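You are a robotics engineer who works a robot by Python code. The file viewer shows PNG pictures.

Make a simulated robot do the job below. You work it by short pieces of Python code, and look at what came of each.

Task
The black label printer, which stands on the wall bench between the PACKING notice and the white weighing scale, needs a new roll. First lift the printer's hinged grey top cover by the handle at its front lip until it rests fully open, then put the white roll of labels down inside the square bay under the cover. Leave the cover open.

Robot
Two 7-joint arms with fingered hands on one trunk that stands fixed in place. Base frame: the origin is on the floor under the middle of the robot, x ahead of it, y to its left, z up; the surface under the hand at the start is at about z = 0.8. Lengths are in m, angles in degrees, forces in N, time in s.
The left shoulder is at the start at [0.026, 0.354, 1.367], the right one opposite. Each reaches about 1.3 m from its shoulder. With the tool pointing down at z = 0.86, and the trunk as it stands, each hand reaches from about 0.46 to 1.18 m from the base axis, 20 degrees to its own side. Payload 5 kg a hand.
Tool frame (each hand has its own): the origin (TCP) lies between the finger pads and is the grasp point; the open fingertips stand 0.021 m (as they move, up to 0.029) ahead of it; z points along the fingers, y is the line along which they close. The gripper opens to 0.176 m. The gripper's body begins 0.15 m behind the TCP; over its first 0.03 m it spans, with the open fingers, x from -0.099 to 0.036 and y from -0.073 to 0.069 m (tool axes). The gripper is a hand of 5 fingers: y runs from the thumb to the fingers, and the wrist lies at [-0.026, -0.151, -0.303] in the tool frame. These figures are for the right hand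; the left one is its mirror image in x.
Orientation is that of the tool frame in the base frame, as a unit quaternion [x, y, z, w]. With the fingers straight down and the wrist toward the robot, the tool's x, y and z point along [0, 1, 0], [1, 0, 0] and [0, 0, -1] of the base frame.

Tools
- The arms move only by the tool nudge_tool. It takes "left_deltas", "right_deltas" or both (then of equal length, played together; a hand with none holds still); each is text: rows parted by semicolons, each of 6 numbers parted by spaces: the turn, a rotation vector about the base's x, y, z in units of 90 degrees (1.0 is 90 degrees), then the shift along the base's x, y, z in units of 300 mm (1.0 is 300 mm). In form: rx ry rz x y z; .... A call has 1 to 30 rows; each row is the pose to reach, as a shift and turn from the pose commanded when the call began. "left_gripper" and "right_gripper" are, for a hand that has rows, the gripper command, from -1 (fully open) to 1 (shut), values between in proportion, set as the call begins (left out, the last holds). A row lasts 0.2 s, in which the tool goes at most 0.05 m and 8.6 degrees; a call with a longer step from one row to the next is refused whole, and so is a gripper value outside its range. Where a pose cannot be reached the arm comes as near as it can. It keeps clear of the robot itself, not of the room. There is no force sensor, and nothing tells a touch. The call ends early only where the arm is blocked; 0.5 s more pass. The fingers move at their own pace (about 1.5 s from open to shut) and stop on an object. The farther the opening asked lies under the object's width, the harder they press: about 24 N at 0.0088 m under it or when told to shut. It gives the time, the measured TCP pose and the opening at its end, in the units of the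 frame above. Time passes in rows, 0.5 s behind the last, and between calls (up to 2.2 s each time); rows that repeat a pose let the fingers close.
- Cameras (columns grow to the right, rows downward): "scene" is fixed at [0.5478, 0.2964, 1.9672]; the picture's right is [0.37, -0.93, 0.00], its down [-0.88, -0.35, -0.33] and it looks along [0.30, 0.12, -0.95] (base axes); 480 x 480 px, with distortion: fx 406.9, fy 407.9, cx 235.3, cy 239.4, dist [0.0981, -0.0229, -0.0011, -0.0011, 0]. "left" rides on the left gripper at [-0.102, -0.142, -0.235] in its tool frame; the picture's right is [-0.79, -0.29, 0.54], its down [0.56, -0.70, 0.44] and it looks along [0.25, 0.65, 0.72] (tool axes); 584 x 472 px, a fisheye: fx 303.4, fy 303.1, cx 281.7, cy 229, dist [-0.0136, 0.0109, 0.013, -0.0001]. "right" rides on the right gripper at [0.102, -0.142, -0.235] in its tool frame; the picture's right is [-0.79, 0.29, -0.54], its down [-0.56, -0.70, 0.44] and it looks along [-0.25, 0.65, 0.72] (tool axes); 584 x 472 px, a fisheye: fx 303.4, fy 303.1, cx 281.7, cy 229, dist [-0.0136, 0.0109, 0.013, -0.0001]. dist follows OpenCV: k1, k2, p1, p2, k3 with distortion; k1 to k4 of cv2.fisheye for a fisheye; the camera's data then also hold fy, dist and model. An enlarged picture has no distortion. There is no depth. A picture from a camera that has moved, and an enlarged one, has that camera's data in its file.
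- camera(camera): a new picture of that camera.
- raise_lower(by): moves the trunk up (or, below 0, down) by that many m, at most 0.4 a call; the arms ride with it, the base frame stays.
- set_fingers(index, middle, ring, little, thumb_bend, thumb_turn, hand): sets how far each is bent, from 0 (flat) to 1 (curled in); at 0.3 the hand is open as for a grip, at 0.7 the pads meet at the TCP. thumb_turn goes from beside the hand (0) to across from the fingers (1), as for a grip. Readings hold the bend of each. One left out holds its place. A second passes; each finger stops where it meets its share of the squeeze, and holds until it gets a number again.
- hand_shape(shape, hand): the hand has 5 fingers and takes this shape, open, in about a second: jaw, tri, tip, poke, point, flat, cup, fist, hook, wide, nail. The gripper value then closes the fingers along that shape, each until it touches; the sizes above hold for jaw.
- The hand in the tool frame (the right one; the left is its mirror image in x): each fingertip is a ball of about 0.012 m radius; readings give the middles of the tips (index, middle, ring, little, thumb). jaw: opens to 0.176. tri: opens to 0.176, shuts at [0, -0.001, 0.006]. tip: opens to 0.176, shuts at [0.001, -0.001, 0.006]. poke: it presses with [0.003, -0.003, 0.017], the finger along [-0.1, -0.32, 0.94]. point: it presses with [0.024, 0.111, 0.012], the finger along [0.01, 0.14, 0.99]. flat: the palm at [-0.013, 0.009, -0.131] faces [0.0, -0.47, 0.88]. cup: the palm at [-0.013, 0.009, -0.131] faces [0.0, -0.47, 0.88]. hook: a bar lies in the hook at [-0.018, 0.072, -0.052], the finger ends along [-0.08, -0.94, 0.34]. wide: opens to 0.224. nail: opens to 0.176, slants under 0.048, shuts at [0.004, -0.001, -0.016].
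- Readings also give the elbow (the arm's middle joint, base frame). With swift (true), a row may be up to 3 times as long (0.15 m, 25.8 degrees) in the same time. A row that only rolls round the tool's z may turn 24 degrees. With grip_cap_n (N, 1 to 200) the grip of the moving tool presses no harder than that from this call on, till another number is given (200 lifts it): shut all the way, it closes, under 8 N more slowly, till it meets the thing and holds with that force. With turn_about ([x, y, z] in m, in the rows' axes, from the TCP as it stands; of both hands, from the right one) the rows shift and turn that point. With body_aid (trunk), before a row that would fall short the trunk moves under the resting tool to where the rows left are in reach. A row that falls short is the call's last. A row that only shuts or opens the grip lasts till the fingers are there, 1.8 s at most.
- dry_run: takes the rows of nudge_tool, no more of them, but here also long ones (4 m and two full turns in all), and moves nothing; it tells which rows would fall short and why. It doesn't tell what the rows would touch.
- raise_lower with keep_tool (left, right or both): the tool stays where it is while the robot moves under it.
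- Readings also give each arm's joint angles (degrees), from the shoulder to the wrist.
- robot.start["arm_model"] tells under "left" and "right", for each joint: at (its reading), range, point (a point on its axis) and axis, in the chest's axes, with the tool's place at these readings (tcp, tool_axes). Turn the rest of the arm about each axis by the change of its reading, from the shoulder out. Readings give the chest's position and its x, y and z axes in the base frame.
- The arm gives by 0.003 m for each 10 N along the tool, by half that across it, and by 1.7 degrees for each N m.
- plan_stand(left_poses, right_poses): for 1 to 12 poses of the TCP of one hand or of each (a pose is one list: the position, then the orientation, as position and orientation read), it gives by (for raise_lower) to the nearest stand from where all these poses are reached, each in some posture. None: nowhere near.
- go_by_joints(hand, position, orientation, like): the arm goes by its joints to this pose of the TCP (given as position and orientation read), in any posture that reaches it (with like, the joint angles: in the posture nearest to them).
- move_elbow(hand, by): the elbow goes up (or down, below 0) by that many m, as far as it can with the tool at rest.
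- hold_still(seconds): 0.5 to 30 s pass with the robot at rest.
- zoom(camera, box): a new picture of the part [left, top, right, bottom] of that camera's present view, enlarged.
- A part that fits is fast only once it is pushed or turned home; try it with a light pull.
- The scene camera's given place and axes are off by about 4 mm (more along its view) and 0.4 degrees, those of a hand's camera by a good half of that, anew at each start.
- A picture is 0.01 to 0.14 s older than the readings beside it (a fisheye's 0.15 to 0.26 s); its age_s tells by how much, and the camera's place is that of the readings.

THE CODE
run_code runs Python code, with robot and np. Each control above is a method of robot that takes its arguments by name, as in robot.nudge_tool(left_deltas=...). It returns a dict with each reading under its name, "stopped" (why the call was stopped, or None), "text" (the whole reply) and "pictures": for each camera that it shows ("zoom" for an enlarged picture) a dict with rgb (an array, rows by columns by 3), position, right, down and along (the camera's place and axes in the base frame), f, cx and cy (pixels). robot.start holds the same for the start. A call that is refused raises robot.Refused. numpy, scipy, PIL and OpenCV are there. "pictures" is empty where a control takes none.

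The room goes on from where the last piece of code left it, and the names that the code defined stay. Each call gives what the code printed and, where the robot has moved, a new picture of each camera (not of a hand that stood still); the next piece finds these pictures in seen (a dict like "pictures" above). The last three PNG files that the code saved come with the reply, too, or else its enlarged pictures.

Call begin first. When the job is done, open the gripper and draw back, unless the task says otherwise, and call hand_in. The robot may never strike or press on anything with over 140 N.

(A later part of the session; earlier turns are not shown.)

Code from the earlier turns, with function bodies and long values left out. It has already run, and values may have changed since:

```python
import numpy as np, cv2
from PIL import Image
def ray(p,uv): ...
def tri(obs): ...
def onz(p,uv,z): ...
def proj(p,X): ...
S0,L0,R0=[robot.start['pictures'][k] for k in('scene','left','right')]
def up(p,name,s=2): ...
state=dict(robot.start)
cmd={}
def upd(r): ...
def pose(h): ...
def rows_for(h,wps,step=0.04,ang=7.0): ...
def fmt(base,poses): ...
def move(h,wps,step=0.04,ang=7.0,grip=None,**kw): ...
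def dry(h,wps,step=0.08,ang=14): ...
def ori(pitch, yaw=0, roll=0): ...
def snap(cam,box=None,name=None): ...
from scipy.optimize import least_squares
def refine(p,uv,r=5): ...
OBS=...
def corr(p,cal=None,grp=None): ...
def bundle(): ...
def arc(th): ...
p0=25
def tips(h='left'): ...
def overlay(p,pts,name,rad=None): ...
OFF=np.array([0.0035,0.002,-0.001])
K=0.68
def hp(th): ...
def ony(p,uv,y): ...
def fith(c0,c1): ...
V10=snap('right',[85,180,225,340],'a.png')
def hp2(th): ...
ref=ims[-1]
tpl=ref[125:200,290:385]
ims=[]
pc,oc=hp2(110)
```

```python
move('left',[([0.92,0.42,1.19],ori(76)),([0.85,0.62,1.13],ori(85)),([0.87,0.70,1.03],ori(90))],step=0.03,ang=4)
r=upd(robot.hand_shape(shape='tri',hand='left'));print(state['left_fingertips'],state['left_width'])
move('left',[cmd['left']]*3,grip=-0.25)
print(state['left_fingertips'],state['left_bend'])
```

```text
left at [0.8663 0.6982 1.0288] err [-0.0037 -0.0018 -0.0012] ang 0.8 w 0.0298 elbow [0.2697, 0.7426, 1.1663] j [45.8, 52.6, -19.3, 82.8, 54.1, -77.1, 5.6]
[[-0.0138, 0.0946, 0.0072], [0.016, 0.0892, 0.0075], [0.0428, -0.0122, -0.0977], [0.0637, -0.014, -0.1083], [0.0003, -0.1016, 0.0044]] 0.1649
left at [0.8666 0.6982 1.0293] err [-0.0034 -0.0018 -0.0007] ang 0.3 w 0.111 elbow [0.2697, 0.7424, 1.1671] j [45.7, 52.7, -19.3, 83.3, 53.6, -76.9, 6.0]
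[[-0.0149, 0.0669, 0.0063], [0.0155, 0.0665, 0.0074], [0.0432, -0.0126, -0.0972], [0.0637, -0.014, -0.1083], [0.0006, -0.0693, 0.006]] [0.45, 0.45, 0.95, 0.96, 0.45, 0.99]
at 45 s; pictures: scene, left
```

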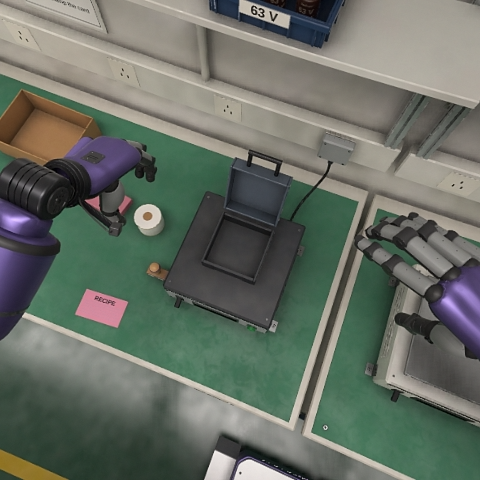

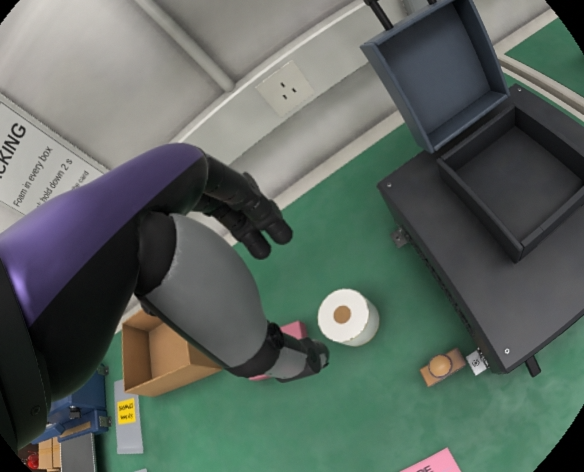

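```python
W1=snap('left',[300,270,400,370],'a.png');W1['grp']='l3'
W2=snap('scene',[190,190,300,300],'b.png');W2['grp']='s'
W3=snap('left',[420,90,584,270],'c.png');W3['grp']='l3'
```

```text
at 45 s; pictures: a.png, b.png, c.png
```

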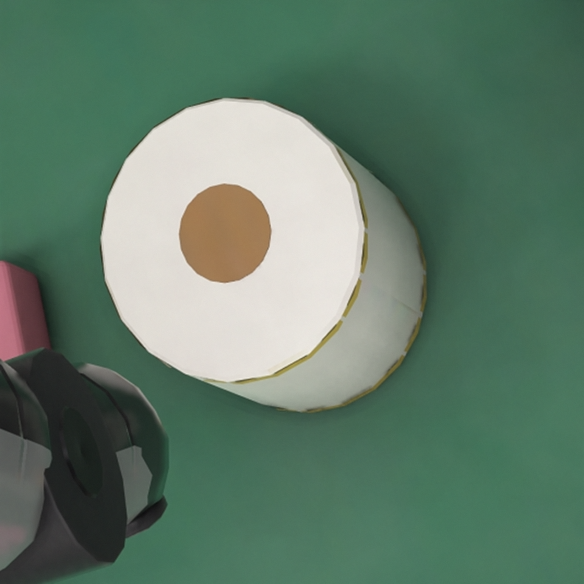

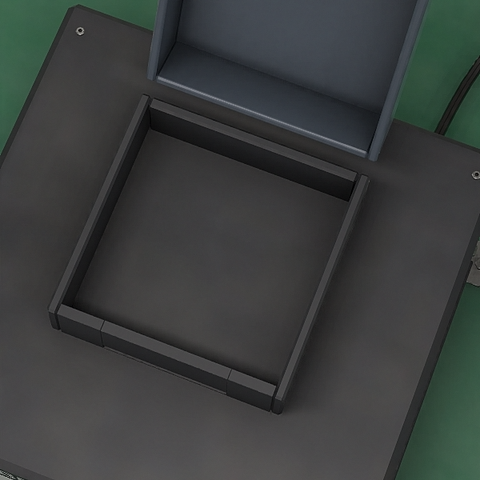

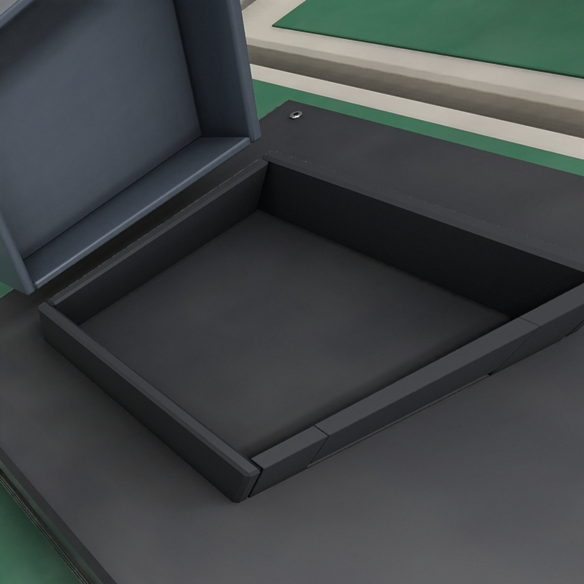

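```python
OBS['roll']+=[(W1,(225.5,233))]
OBS['screw_br']+=[(W3,(296,115))]
OBS['bay_fl']+=[(W3,(238,503))]
OBS['floor_br']=[(W3,(259,209)),(W2,(349,202)),]
OBS['floor_bl']=[(V10,(343,369)),(W2,(150,127))]
OBS['rim_br_in']=[(W3,(268,162)),(W2,(355,181))]
OBS['rim_fl_in']=[(W3,(249,459)),(W2,(61,304))]
OBS['rim_bl_in']=[(W3,(57,305)),(W2,(151,106))]
P=bundle()
q=corr(W1);zr=P['roll'][2]
g=W1['rgb'].astype(int);mask=((g.min(2)>205)).astype(np.uint8)
cs,_=cv2.findContours(mask,cv2.RETR_EXTERNAL,cv2.CHAIN_APPROX_NONE);c=max(cs,key=len)[:,0]
pp=np.array([onz(q,uv,zr) for uv in c[::8]])
s=least_squares(lambda x:np.hypot(pp[:,0]-x[0],pp[:,1]-x[1])-x[2],[.88,.7,.04]);print('top circle',s.x,np.abs(s.fun).max())
for zb in(0.797,0.80,0.803):
    b=np.array([onz(q,uv,zb) for uv in[(416,230),(427,285),(408,350),(360,397),(300,411)]]);print(zb,np.hypot(b[:,0]-s.x[0],b[:,1]-s.x[1]))
```

```text
scene [0.415  0.1846 0.1258] [ 0.0019 -0.0015 -0.0024]
left [-0.0223  0.1529  0.0736] [0.0009 0.001  0.0015]
right [ 0.1229 -0.1004  0.0197] [-0.0003 -0.     -0.    ]
l0 [ 0.0231  0.0746 -0.0033] [-0.0003  0.0006 -0.    ]
l1 [-0.0442  0.0255  0.0216] [ 0.0003 -0.0001 -0.0016]
l2 [ 0.0278 -0.092  -0.0129] [-0.0002 -0.0001  0.0019]
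l3 [-0.0134  0.034  -0.0472] [-0.0006 -0.0003 -0.0002]
r0 [ 0.0642 -0.0677  0.0185] [0.0005 0.0001 0.0007]
r1 [-0.0319 -0.0329  0.0105] [-0.0005  0.0004 -0.0004]
r2 [-0.0223  0.0363 -0.0081] [ 0.0006 -0.0004 -0.0005]
screw_bl [0.9801 0.5438 0.9287] [0.4 0.4 1.3 0.7]
screw_br [0.981  0.2746 0.9264] [0.4 0.4 0.4 0.3 0.3 0.2 0.1 0. ]
screw_fr [0.722  0.2745 0.9241] [0.3 0.8 0.3 0.6 0.4 0.3]
screw_fl [0.7223 0.5448 0.925 ] [0.5 0.7 0.5 0.4 0.5]
cov_bl [0.9418 0.4818 1.0033] [0.4 0.2 1.  0.8]
cov_br [0.9399 0.336  1.0051] [0.6 0.7 0.7 0.7]
cov_fr [0.792  0.3352 1.0046] [0.8 0.4 0.4 0.2 0.3 0.6]
cov_fl [0.7921 0.4815 1.0036] [1.6 1.4 1.  1. ]
bar_r [0.7516 0.3678 0.9892] [0.7 0.4 0.4 0.6 0.5]
bar_l [0.7515 0.4502 0.99  ] [0.1 0.4 0.5]
seam_fr [0.7921 0.3356 0.9658] [0.6 0.7 1.5 0.7 0.8]
seam_br [0.9386 0.334  0.9679] [0.3 0.3]
bay_fr [0.7932 0.3356 0.9255] [0.9 0.4 0.4 1.1 0.4 0.4]
roll [0.8876 0.7015 0.8581] [1.1 0.2 0.7 0.3 0.2]
foot_fr [0.7328 0.2481 0.8019] [0.2 0.3 0.1]
foot_br [0.9744 0.2484 0.8007] [0.2 0.5 0.3]
card_tr [0.6464 0.6615 0.7981] [2.8 1.8 1.1 0.6]
card_br [0.5706 0.6538 0.8001] [0.7 1.  1.5 0.2]
card_bl [0.5615 0.7794 0.8016] [0.3 0.8 0.7 0.4]
card_tl [0.6354 0.7843 0.8036] [0.8 1.3 0.7 0.6]
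bay_fl [0.7924 0.4829 0.9258] [0.3 1.  0.8 0.1]
floor_br [0.9337 0.3425 0.9289] [0. 0.]
floor_bl [0.9365 0.4763 0.928 ] [1.2 1.2]
rim_br_in [0.9351 0.3422 0.9638] [0.3 0.3]
rim_fl_in [0.799  0.4773 0.9627] [0.3 0.3]
rim_bl_in [0.935  0.475  0.9631] [0.5 0.5]
top circle [0.8872 0.702  0.0389] 0.0009475149314238374
0.797 [0.0396 0.0394 0.0388 0.0387 0.0391]
0.8 [0.0402 0.0403 0.0398 0.0395 0.0394]
0.803 [0.0408 0.0411 0.0408 0.0404 0.0398]
at 45 s; pictures: none, as the robot has not moved
```

```python
OFF=np.array([0.0032,0.002,0.0005])
rc=np.array([0.8874,0.7017,0.0])
move('left',[(rc+[0,0,0.96]+OFF,ori(90)),(rc+[0,0,0.895]+OFF,ori(90))],step=0.02)
W4=snap('left',[230,200,400,400]);W4['grp']='l4'
t=tips();print(t)
circ=[rc+[0.0395*np.cos(a),0.0395*np.sin(a),0.858] for a in np.linspace(0,2*np.pi,12,endpoint=False)]
overlay(W4,[t[0],t[1],t[4],rc+[0,0,.858]]+circ,'a.png',[.012]*3+[0]*13)
```

```text
left at [0.8891 0.7022 0.8966] err [-0.0015 -0.0015  0.0011] ang 0.3 w 0.1109 elbow [0.2651, 0.7171, 1.121] j [40.0, 48.3, -20.6, 75.5, 50.7, -65.8, 2.1]
[[0.9559 0.6869 0.8903]
 [0.9557 0.7173 0.8892]
 [0.8767 0.7455 0.9938]
 [0.8755 0.766  1.0049]
 [0.8198 0.7032 0.8906]]
at 47 s; pictures: scene, left, a.png
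```

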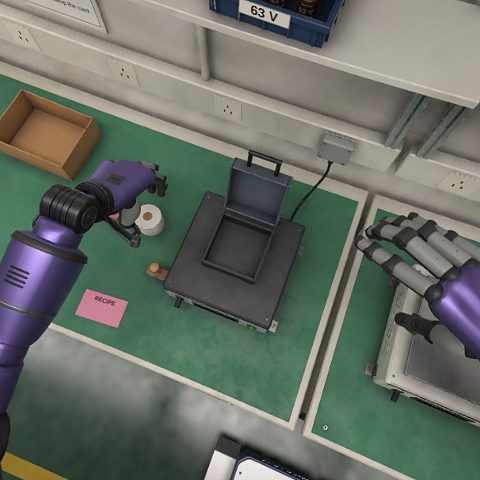

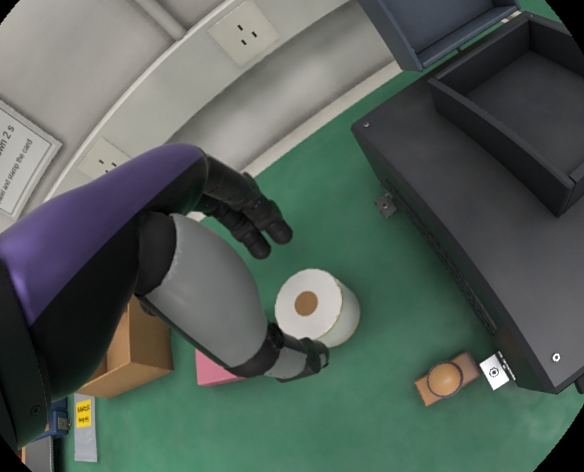

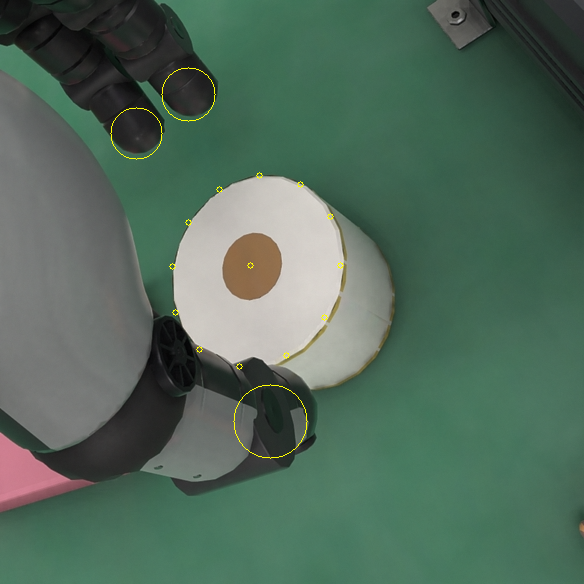

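```python
gp=rc+[-0.001,0,0.848]+OFF
move('left',[(gp,ori(90))],step=0.012)
move('left',[(gp,ori(90))]*8,grip=1.0,grip_cap_n=14)
print(state['left_fingertips'],state['left_bend'])
W5=snap('left',[200,190,400,400],'a.png')
```

```text
left at [0.887  0.7021 0.8491] err [-0.0026 -0.0016  0.0006] ang 0.4 w 0.1109 elbow [0.2611, 0.7113, 1.1065] j [37.5, 47.1, -20.8, 73.5, 50.0, -62.0, 1.1]
left at [0.8872 0.7018 0.848 ] err [-0.0024 -0.0019 -0.0005] ang 0.4 w 0.0694 elbow [0.2611, 0.7113, 1.1065] j [37.5, 47.0, -20.8, 73.5, 49.9, -61.9, 1.2]
[[-0.015, 0.0444, 0.0072], [0.0151, 0.0451, 0.0074], [0.0437, -0.0082, -0.1137], [0.0648, -0.0101, -0.1223], [-0.0006, -0.0524, 0.0052]] [0.56, 0.55, 1.0, 1.0, 0.54, 1.0]
at 52 s; pictures: scene, left, a.png
```

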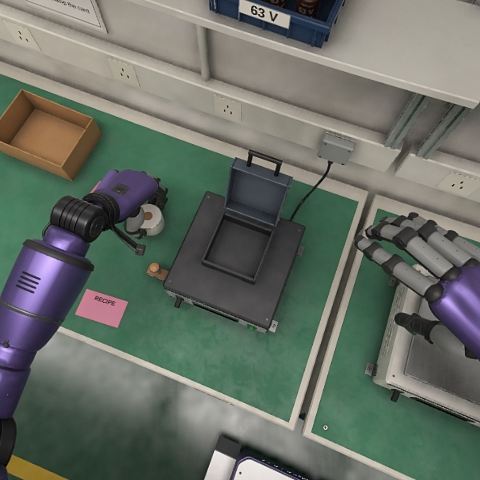

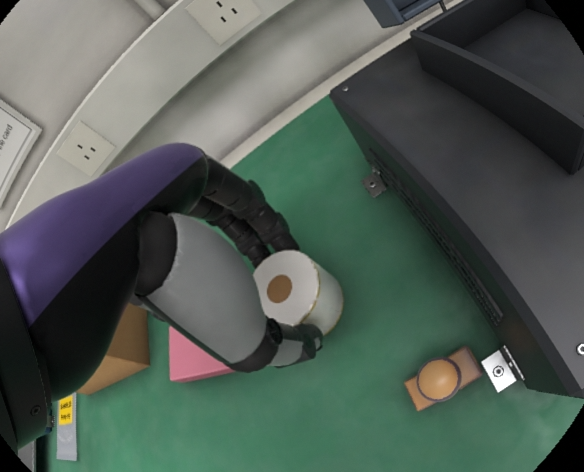

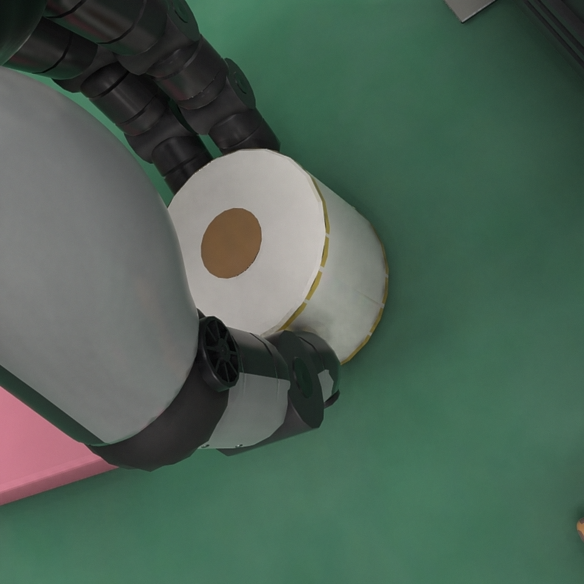

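```python
move('left',[(gp+[0,0,0.02],ori(90))],step=0.005)
upd(robot.hold_still(seconds=1.0))
print(state['left_fingertips'],state['left_width'])
W6=snap('left',[200,190,400,400],'a.png')
```

```text
left at [0.8847 0.7016 0.8684] err [-0.0049 -0.0021 -0.0001] ang 0.3 w 0.0693 elbow [0.2651, 0.7123, 1.111] j [38.2, 47.7, -20.5, 74.7, 50.1, -63.6, 1.7]
[[-0.015, 0.0444, 0.0072], [0.0151, 0.0451, 0.0074], [0.0437, -0.0082, -0.1137], [0.0648, -0.0101, -0.1223], [-0.0006, -0.0524, 0.0052]] 0.0693
at 54 s; pictures: scene, left, a.png
```

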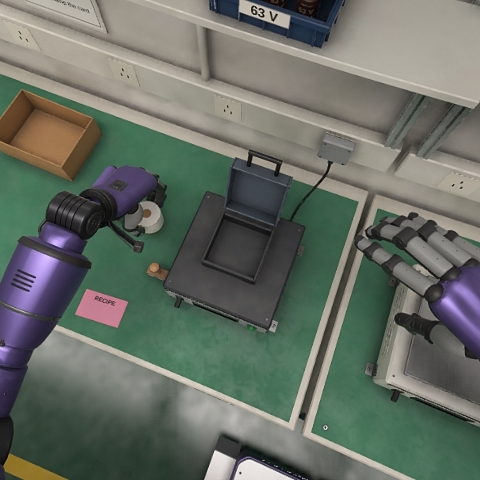

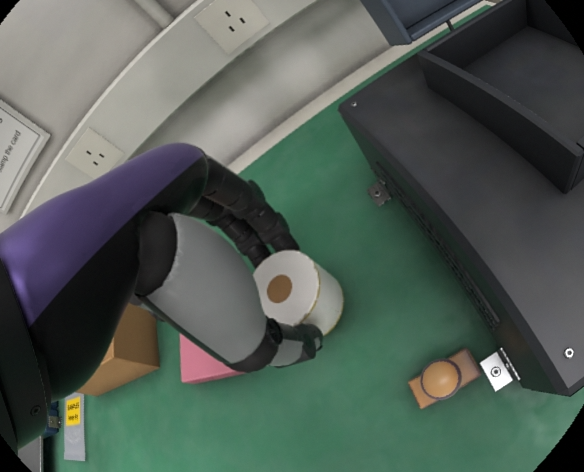

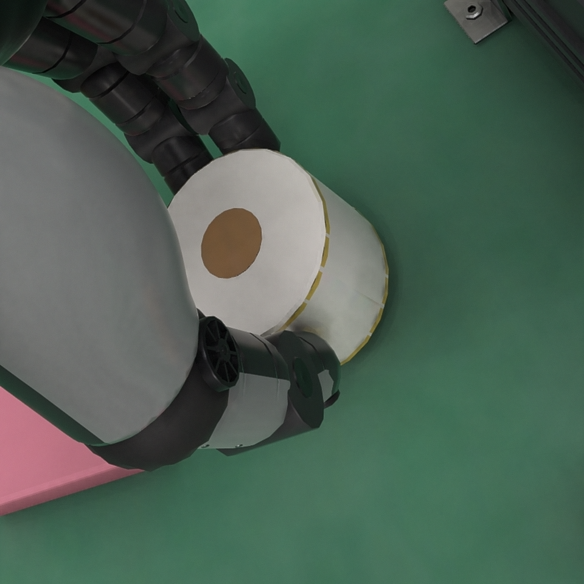

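```python
bc=np.array([0.867,0.409,0.0])
wps=[(gp+[-0.01,0,0.12],ori(90)),(np.array([0.845,0.69,1.055])+OFF,ori(90)),(np.array([0.845,0.409,1.055])+OFF,ori(90))]
dry('left',wps+[(bc+[0,0,0.975]+OFF,ori(90))])
move('left',wps,step=0.02)
W7=snap('right',[70,170,270,370],'a.png');W7['grp']='r2'
W8=snap('left',[200,190,400,400],'b.png')
```

```text
10 every row is in reach
left fingertips at the last pose, as now bent (base frame): [[0.911, 0.394, 0.968], [0.912, 0.424, 0.968], [0.859, 0.453, 1.089], [0.857, 0.474, 1.098], [0.815, 0.408, 0.97]]
left at [0.8443 0.41   1.0547] err [-0.0039 -0.001  -0.0008] ang 0.3 w 0.0684 elbow [0.348, 0.6551, 1.1276] j [49.8, 39.1, -29.5, 103.5, 39.1, -92.0, 31.0]
at 60 s; pictures: scene, left, a.png, b.png
```

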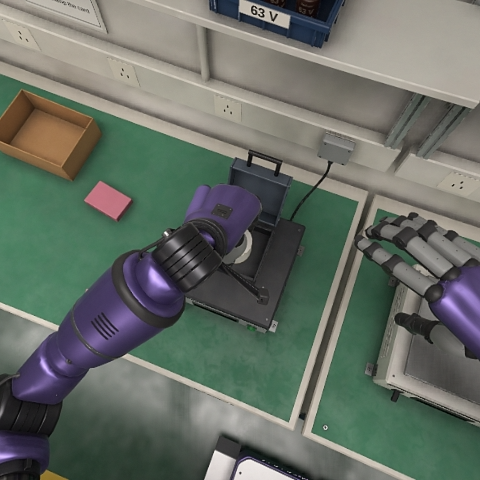

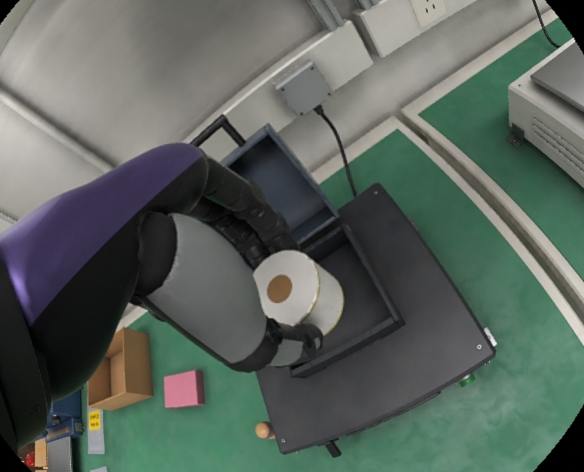

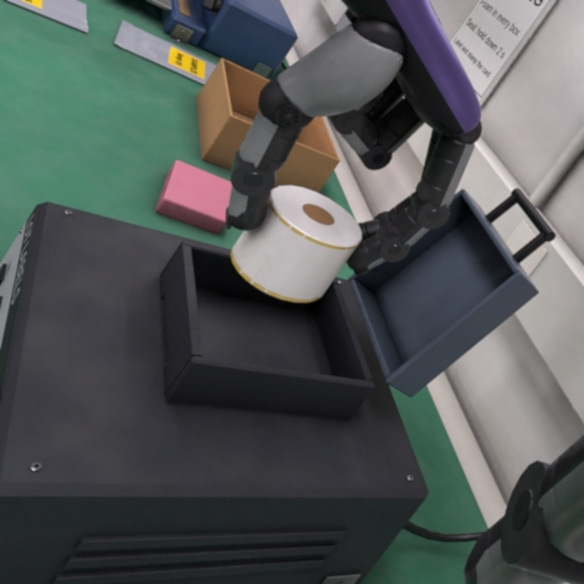

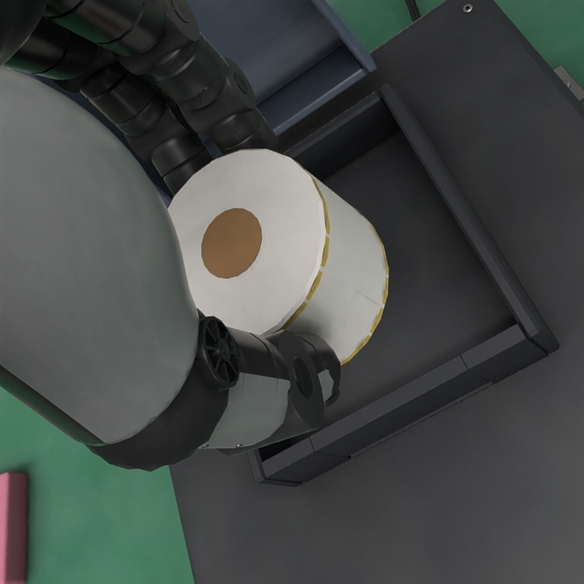

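```python
W8['grp']='l5'
pt,_=pose('left')
X,e=tri([(corr(W7),(318,214)),(corr(W8),(231.5,242))]);print('roll top',X,e,'rel',X-pt)
for n,uv,y in(('DIP',(396,251),.385),('PIP',(434,216),.385),('MCP',(470,130),.385),('thumbIP',(254,181),.397),('nail',(229,222),.409)):
    print(n,ony(W7,uv,y)-pt)
for n,uv in(('cover rear rim',(388,380)),('cover rear top',(412,396)),('cover front rim',(520,275)),('cover front top',(537,292)),('bay rear rim',(374,384)),('bay front rim',(190,360))):
    print(n,ony(W7,uv,.3355))
W9=snap('right',[140,225,220,305],'a.png')
```

```text
roll top [0.8464 0.4116 1.0626] [0.0012 0.0012] rel [0.0021 0.0016 0.0079]
DIP [ 0.0664 -0.025   0.0105]
PIP [ 0.0772 -0.025   0.0536]
MCP [ 0.0562 -0.025   0.137 ]
thumbIP [-0.0628 -0.013   0.0239]
nail [-0.0567 -0.001  -0.0212]
cover rear rim [0.9484 0.3355 0.9703]
cover rear top [0.9827 0.3355 0.9568]
cover front rim [1.0001 0.3355 1.1055]
cover front top [1.0312 0.3355 1.0946]
bay rear rim [0.9384 0.3355 0.9639]
bay front rim [0.7902 0.3355 0.9616]
at 60 s; pictures: a.png
```

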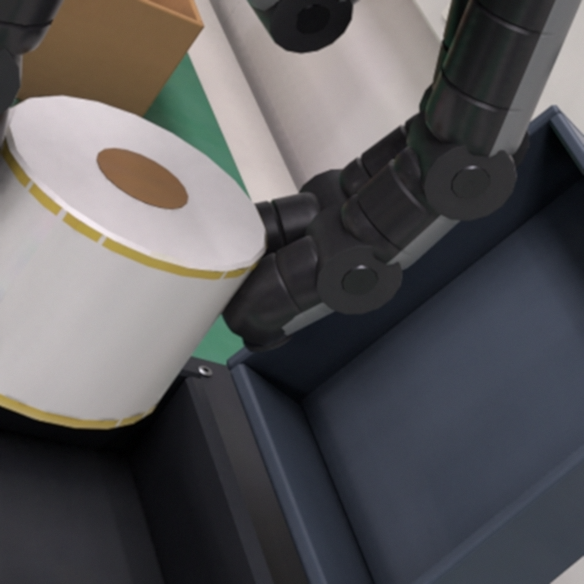

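```python
tp=np.array([0.867,0.408,0.0])+OFF
move('left',[(tp+[0,0,1.03],ori(90)),(tp+[0,0,0.984],ori(90))],step=0.008)
print(state['left_fingertips'])
W10=snap('right',[95,225,215,345],'a.png')
W11=snap('left',[200,190,400,400],'b.png')
```

```text
left at [0.8671 0.409  0.9836] err [-0.0031 -0.001  -0.0009] ang 0.3 w 0.0682 elbow [0.3348, 0.648, 1.1021] j [46.3, 38.1, -31.5, 99.1, 36.2, -84.8, 30.1]
[[-0.016, 0.044, 0.0072], [0.0151, 0.0451, 0.0074], [0.0437, -0.0082, -0.1137], [0.0648, -0.0101, -0.1223], [-0.0008, -0.0522, 0.0048]]
at 63 s; pictures: scene, left, a.png, b.png
```

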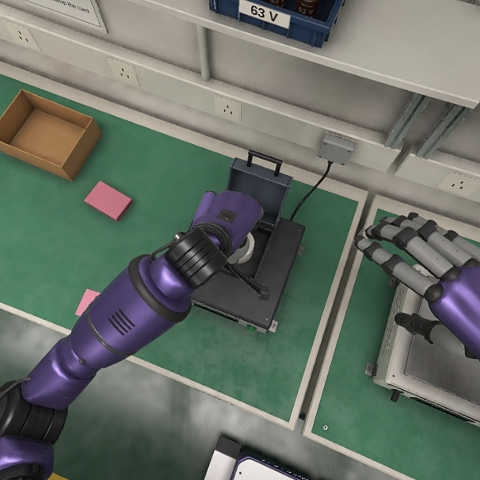

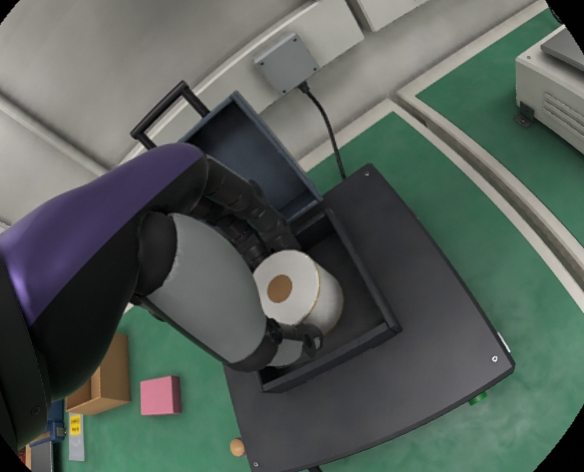

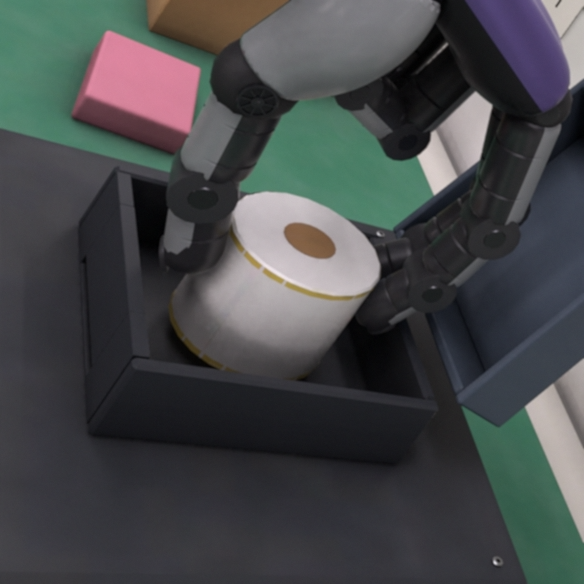

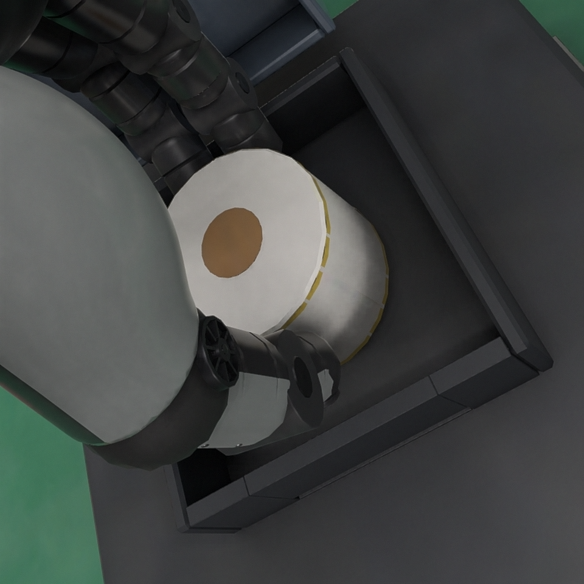

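```python
def core(p,guess,r=90):
    g=p['rgb'].astype(int)
    m=((g[...,0]-g[...,2]>35)&(g[...,0]-g[...,1]>18)&(g[...,1]-g[...,2]>12)).astype(np.uint8)
    n,lab,st,ce=cv2.connectedComponentsWithStats(m)
    ok=[i for i in range(1,n) if st[i,4]>300]
    i=min(ok,key=lambda i:np.linalg.norm(ce[i]-guess));return ce[i]
def look():
    a=snap('right',[125,245,190,310]);b=snap('left',[245,255,325,335])
    ca=core(a,(350,260));cb=core(b,(250,240))
    a['grp']='r2'
    return ca,cb,ony(a,ca,0.4095)
prev=look();print(0.984,*prev)
for z in (0.982,0.980,0.978,0.976,0.974,0.972):
    move('left',[(tp+[0,0,z],ori(90))]*2)
    cur=look();print(z,*cur,'dz %.4f'%(cur[2][2]-prev[2][2]))
    dz=cur[2][2]-prev[2][2];prev=cur
    if z<0.981 and dz>-0.0009: break
zfinal=z
W10=snap('right',[95,225,215,345],'a.png')
W11=snap('left',[200,190,400,400],'b.png')
```

```text
0.984 [241.4933 294.8   ] [255.2438 237.9152] [0.8669 0.4095 0.9926]
left at [0.8672 0.4084 0.9825] err [-0.003  -0.0016  0.    ] ang 0.3 w 0.0682 elbow [0.3339, 0.6448, 1.1033] j [46.3, 38.1, -31.6, 99.0, 36.1, -84.7, 30.1]
0.982 [240.8476 301.3397] [255.2224 237.8664] [0.8679 0.4095 0.9905] dz -0.0021
left at [0.8667 0.4084 0.9807] err [-0.0035 -0.0016  0.0002] ang 0.4 w 0.0682 elbow [0.3307, 0.6456, 1.1002] j [46.1, 38.1, -31.6, 99.1, 36.0, -84.5, 30.2]
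0.98 [238.1719 301.735 ] [255.1588 237.8287] [0.8674 0.4095 0.9901] dz -0.0004
at 64 s; pictures: scene, left, a.png, b.png
```

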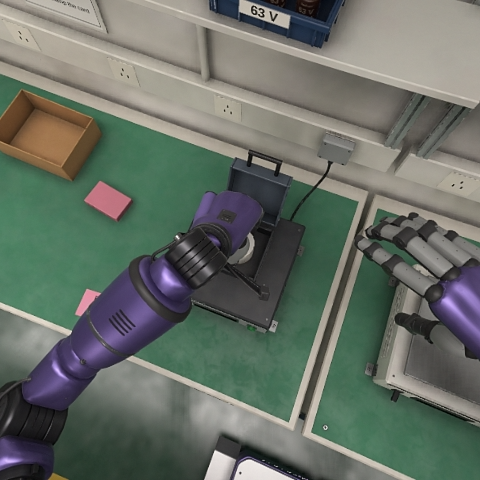

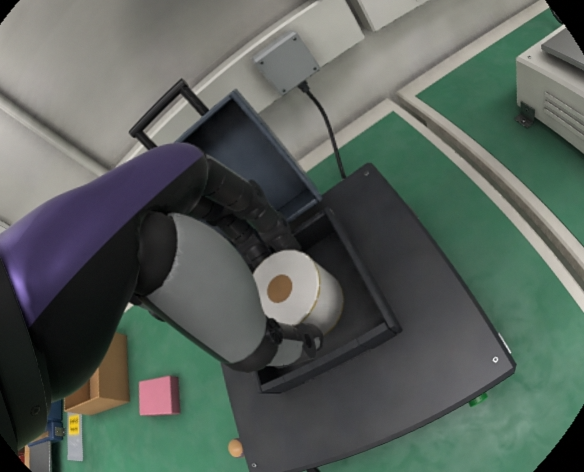

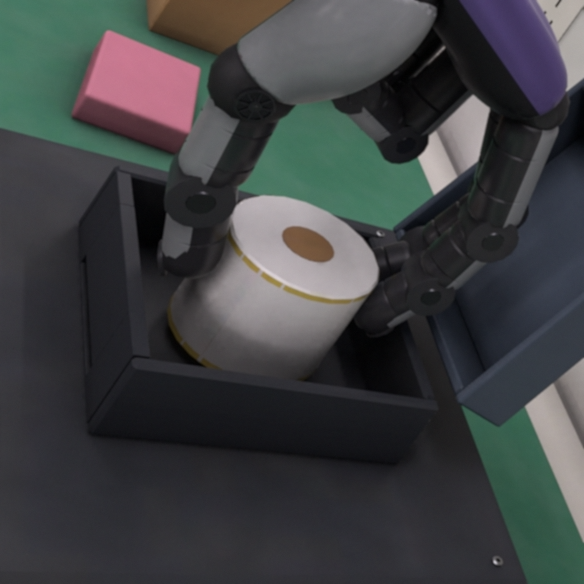

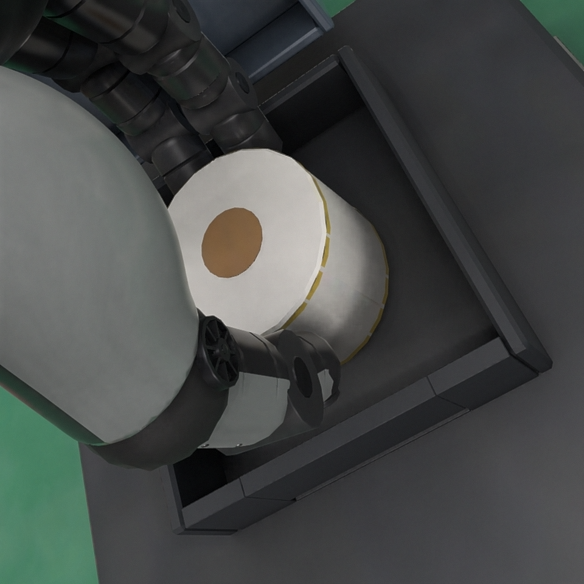

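```python
ref_l=prev[1].copy()
for z in (0.978,0.976,0.9745,0.973):
    move('left',[(tp+[0,0,z],ori(90))]*2)
    cur=look();print(z,*cur,'dz %.4f'%(cur[2][2]-prev[2][2]),state['left_fingertips'][0],state['left_fingertips'][4])
    prev=cur
    if np.linalg.norm(cur[1]-ref_l)>1.5: break
zfinal=z
W11=snap('left',[200,190,400,400],'b.png')
```

```text
left at [0.8669 0.4067 0.9774] err [-0.0033 -0.0033 -0.0011] ang 0.4 w 0.0682 elbow [0.3334, 0.6468, 1.1029] j [46.0, 38.0, -31.6, 98.9, 35.9, -84.4, 30.2]
0.978 [234.5401 310.4794] [255.1525 237.8407] [0.8681 0.4095 0.9871] dz -0.0031 [-0.016, 0.044, 0.0072] [-0.0008, -0.0522, 0.0048]
left at [0.8678 0.4069 0.9784] err [-0.0024 -0.0031  0.0019] ang 0.4 w 0.0682 elbow [0.3293, 0.6465, 1.0995] j [45.8, 38.1, -31.6, 99.0, 35.8, -84.2, 30.2]
0.976 [227.0573 319.912 ] [258.0357 237.8125] [0.8676 0.4095 0.9841] dz -0.0029 [-0.0152, 0.0441, 0.0074] [-0.0026, -0.052, 0.0053]
at 65 s; pictures: scene, left, b.png
```

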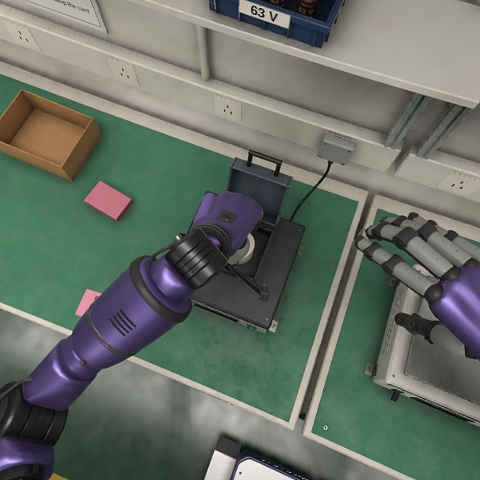

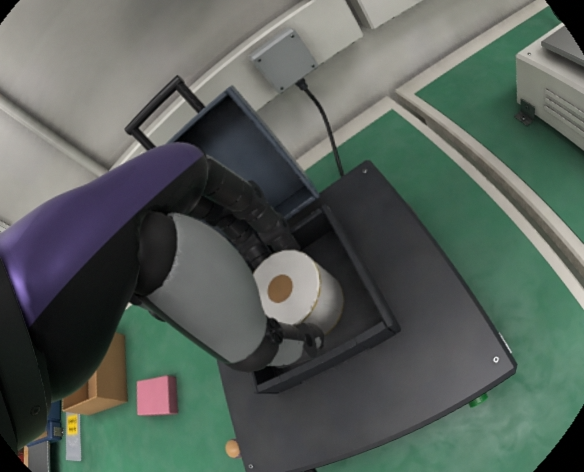

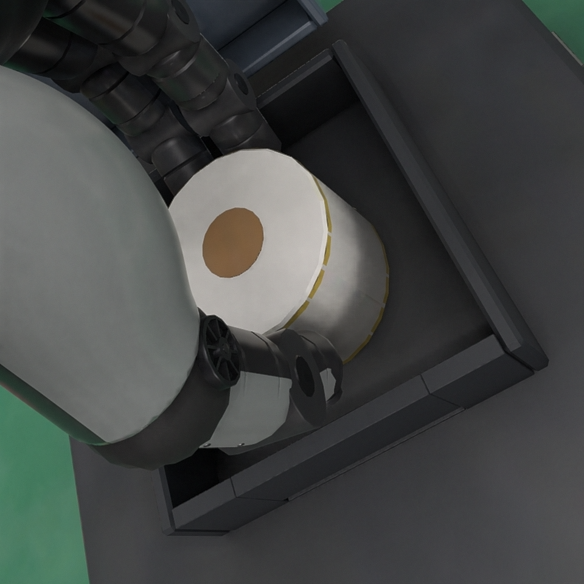

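```python
move('left',[(tp+[0,0,0.976],ori(90))]*5,grip=0.05)
print(state['left_fingertips'])
cur=look();print(*cur)
W10=snap('right',[95,225,215,345],'a.png')
W11=snap('left',[200,190,400,400],'b.png')
```

```text
left at [0.8676 0.4071 0.9785] err [-0.0026 -0.0029  0.002 ] ang 0.3 w 0.0828 elbow [0.3293, 0.6465, 1.0995] j [45.8, 38.1, -31.6, 99.0, 35.8, -84.2, 30.2]
[[-0.0162, 0.0543, 0.007], [0.0145, 0.0534, 0.0072], [0.0438, -0.0132, -0.0961], [0.0629, -0.0148, -0.1075], [-0.0002, -0.0556, 0.005]]
[217.9573 327.346 ] [266.881  249.1529] [0.8667 0.4095 0.9812]
at 67 s; pictures: scene, left, a.png, b.png
```

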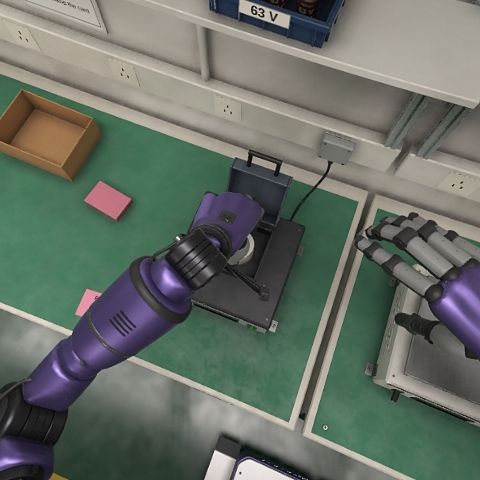

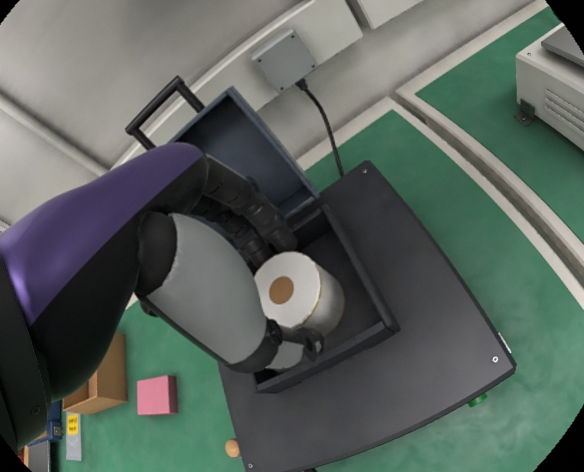

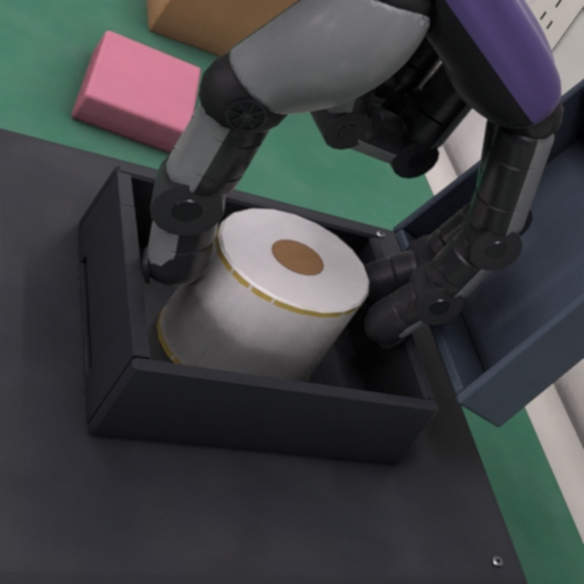

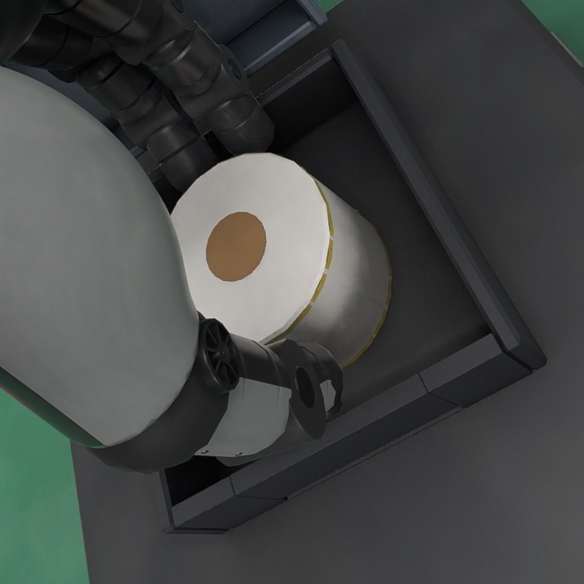

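```python
move('left',[(tp+[-0.0015,0,0.980],ori(90)),(tp+[-0.0015,0,1.025],ori(90))],step=0.005)
a=snap('right',[125,245,190,310]);a['grp']='r2';ca=core(a,(220,330));X=ony(a,ca,0.4095);print(ca,X)
if X[2]<0.987:
    move('left',[(tp+[-0.01,0,1.07],ori(90)),([0.78,0.52,1.16],ori(80)),([0.76,0.64,1.20],ori(80))],step=0.025,ang=4)
    move('left',[cmd['left']]*3,grip=-1.0)
    upd(robot.hold_still(seconds=2))
Z1=snap('right',[80,200,260,380],'a.png');Z1['grp']='r2'
Z2=snap('scene',[170,135,330,335],'b.png')
```

```text
left at [0.8648 0.4082 1.0257] err [-0.0039 -0.0018  0.0002] ang 0.3 w 0.0838 elbow [0.3466, 0.6459, 1.1205] j [49.2, 38.0, -30.7, 99.9, 37.6, -88.5, 30.0]
[218.0807 327.5143] [0.8671 0.4095 0.9811]
left at [0.7576 0.6372 1.1992] err [-0.0024 -0.0028 -0.0008] ang 0.1 w 0.0837 elbow [0.1892, 0.7975, 1.2024] j [37.0, 63.0, -5.2, 110.9, 58.6, -83.6, 21.0]
left at [0.7574 0.6375 1.1993] err [-0.0026 -0.0025 -0.0007] ang 0.1 w 0.1688 elbow [0.1897, 0.799, 1.2006] j [37.1, 63.0, -5.3, 110.8, 58.6, -83.7, 21.0]
at 82 s; pictures: scene, left, a.png, b.png
```

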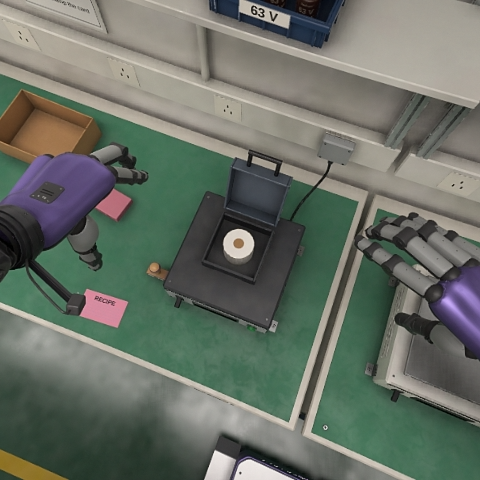

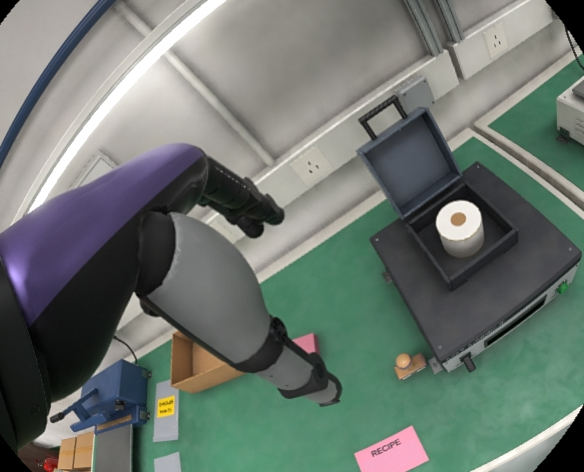

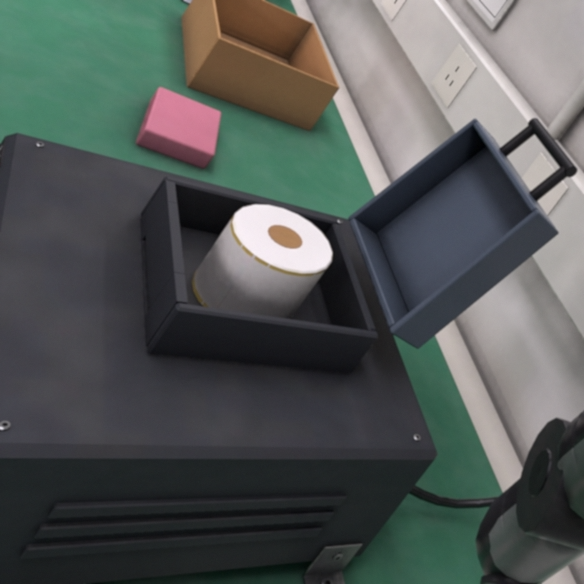

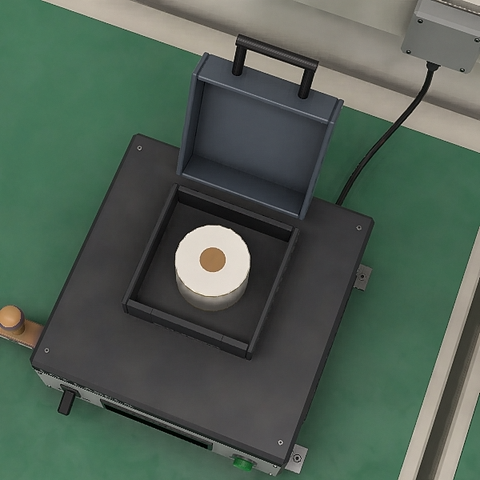

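```python
Z2['grp']='s'
print('roll top',tri([(corr(Z1),(285,236)),(corr(Z2),(212,259.5))]))
a,b=ony(Z1,(391,330),.3355),ony(Z1,(537,210),.3355);print('cover angle',np.degrees(np.arctan2(b[2]-a[2],-(b[0]-a[0]))))
S1=snap('scene')
Image.fromarray(np.hstack([S0['rgb'],S1['rgb'],np.clip(np.abs(S0['rgb'].astype(int)-S1['rgb'])*3,0,255).astype(np.uint8)])).save('a.png')
```

```text
roll top (array([0.8663, 0.4089, 0.9822]), array([0.0001, 0.0001]))
cover angle 109.53094782189241
at 84 s; pictures: a.png
```

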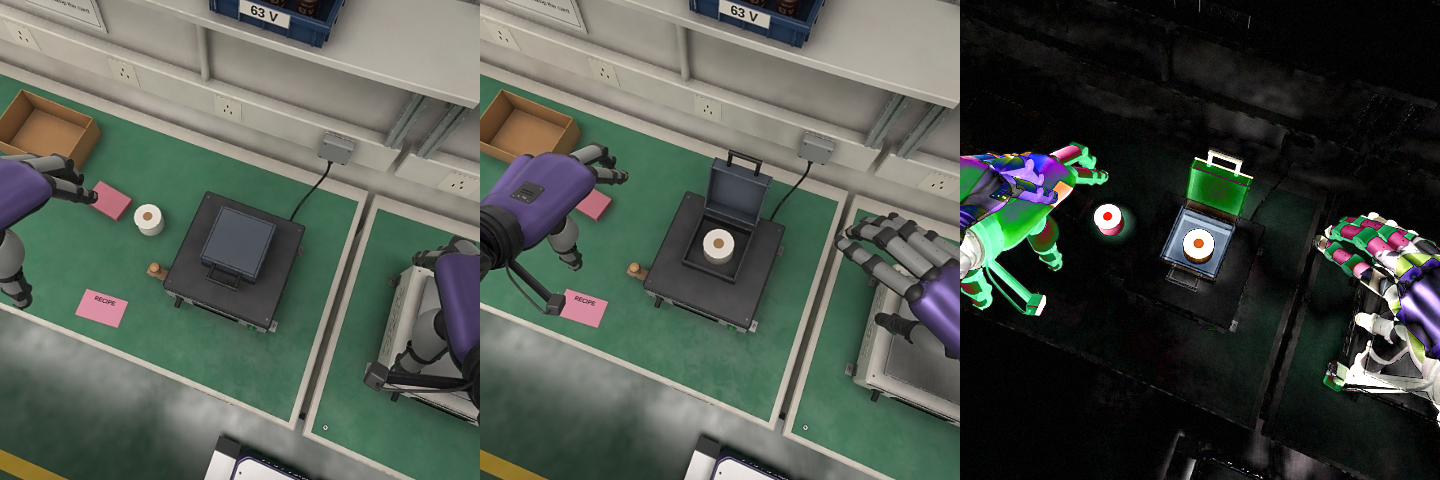

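Request:
hand_in()

```text
Handed in.
```

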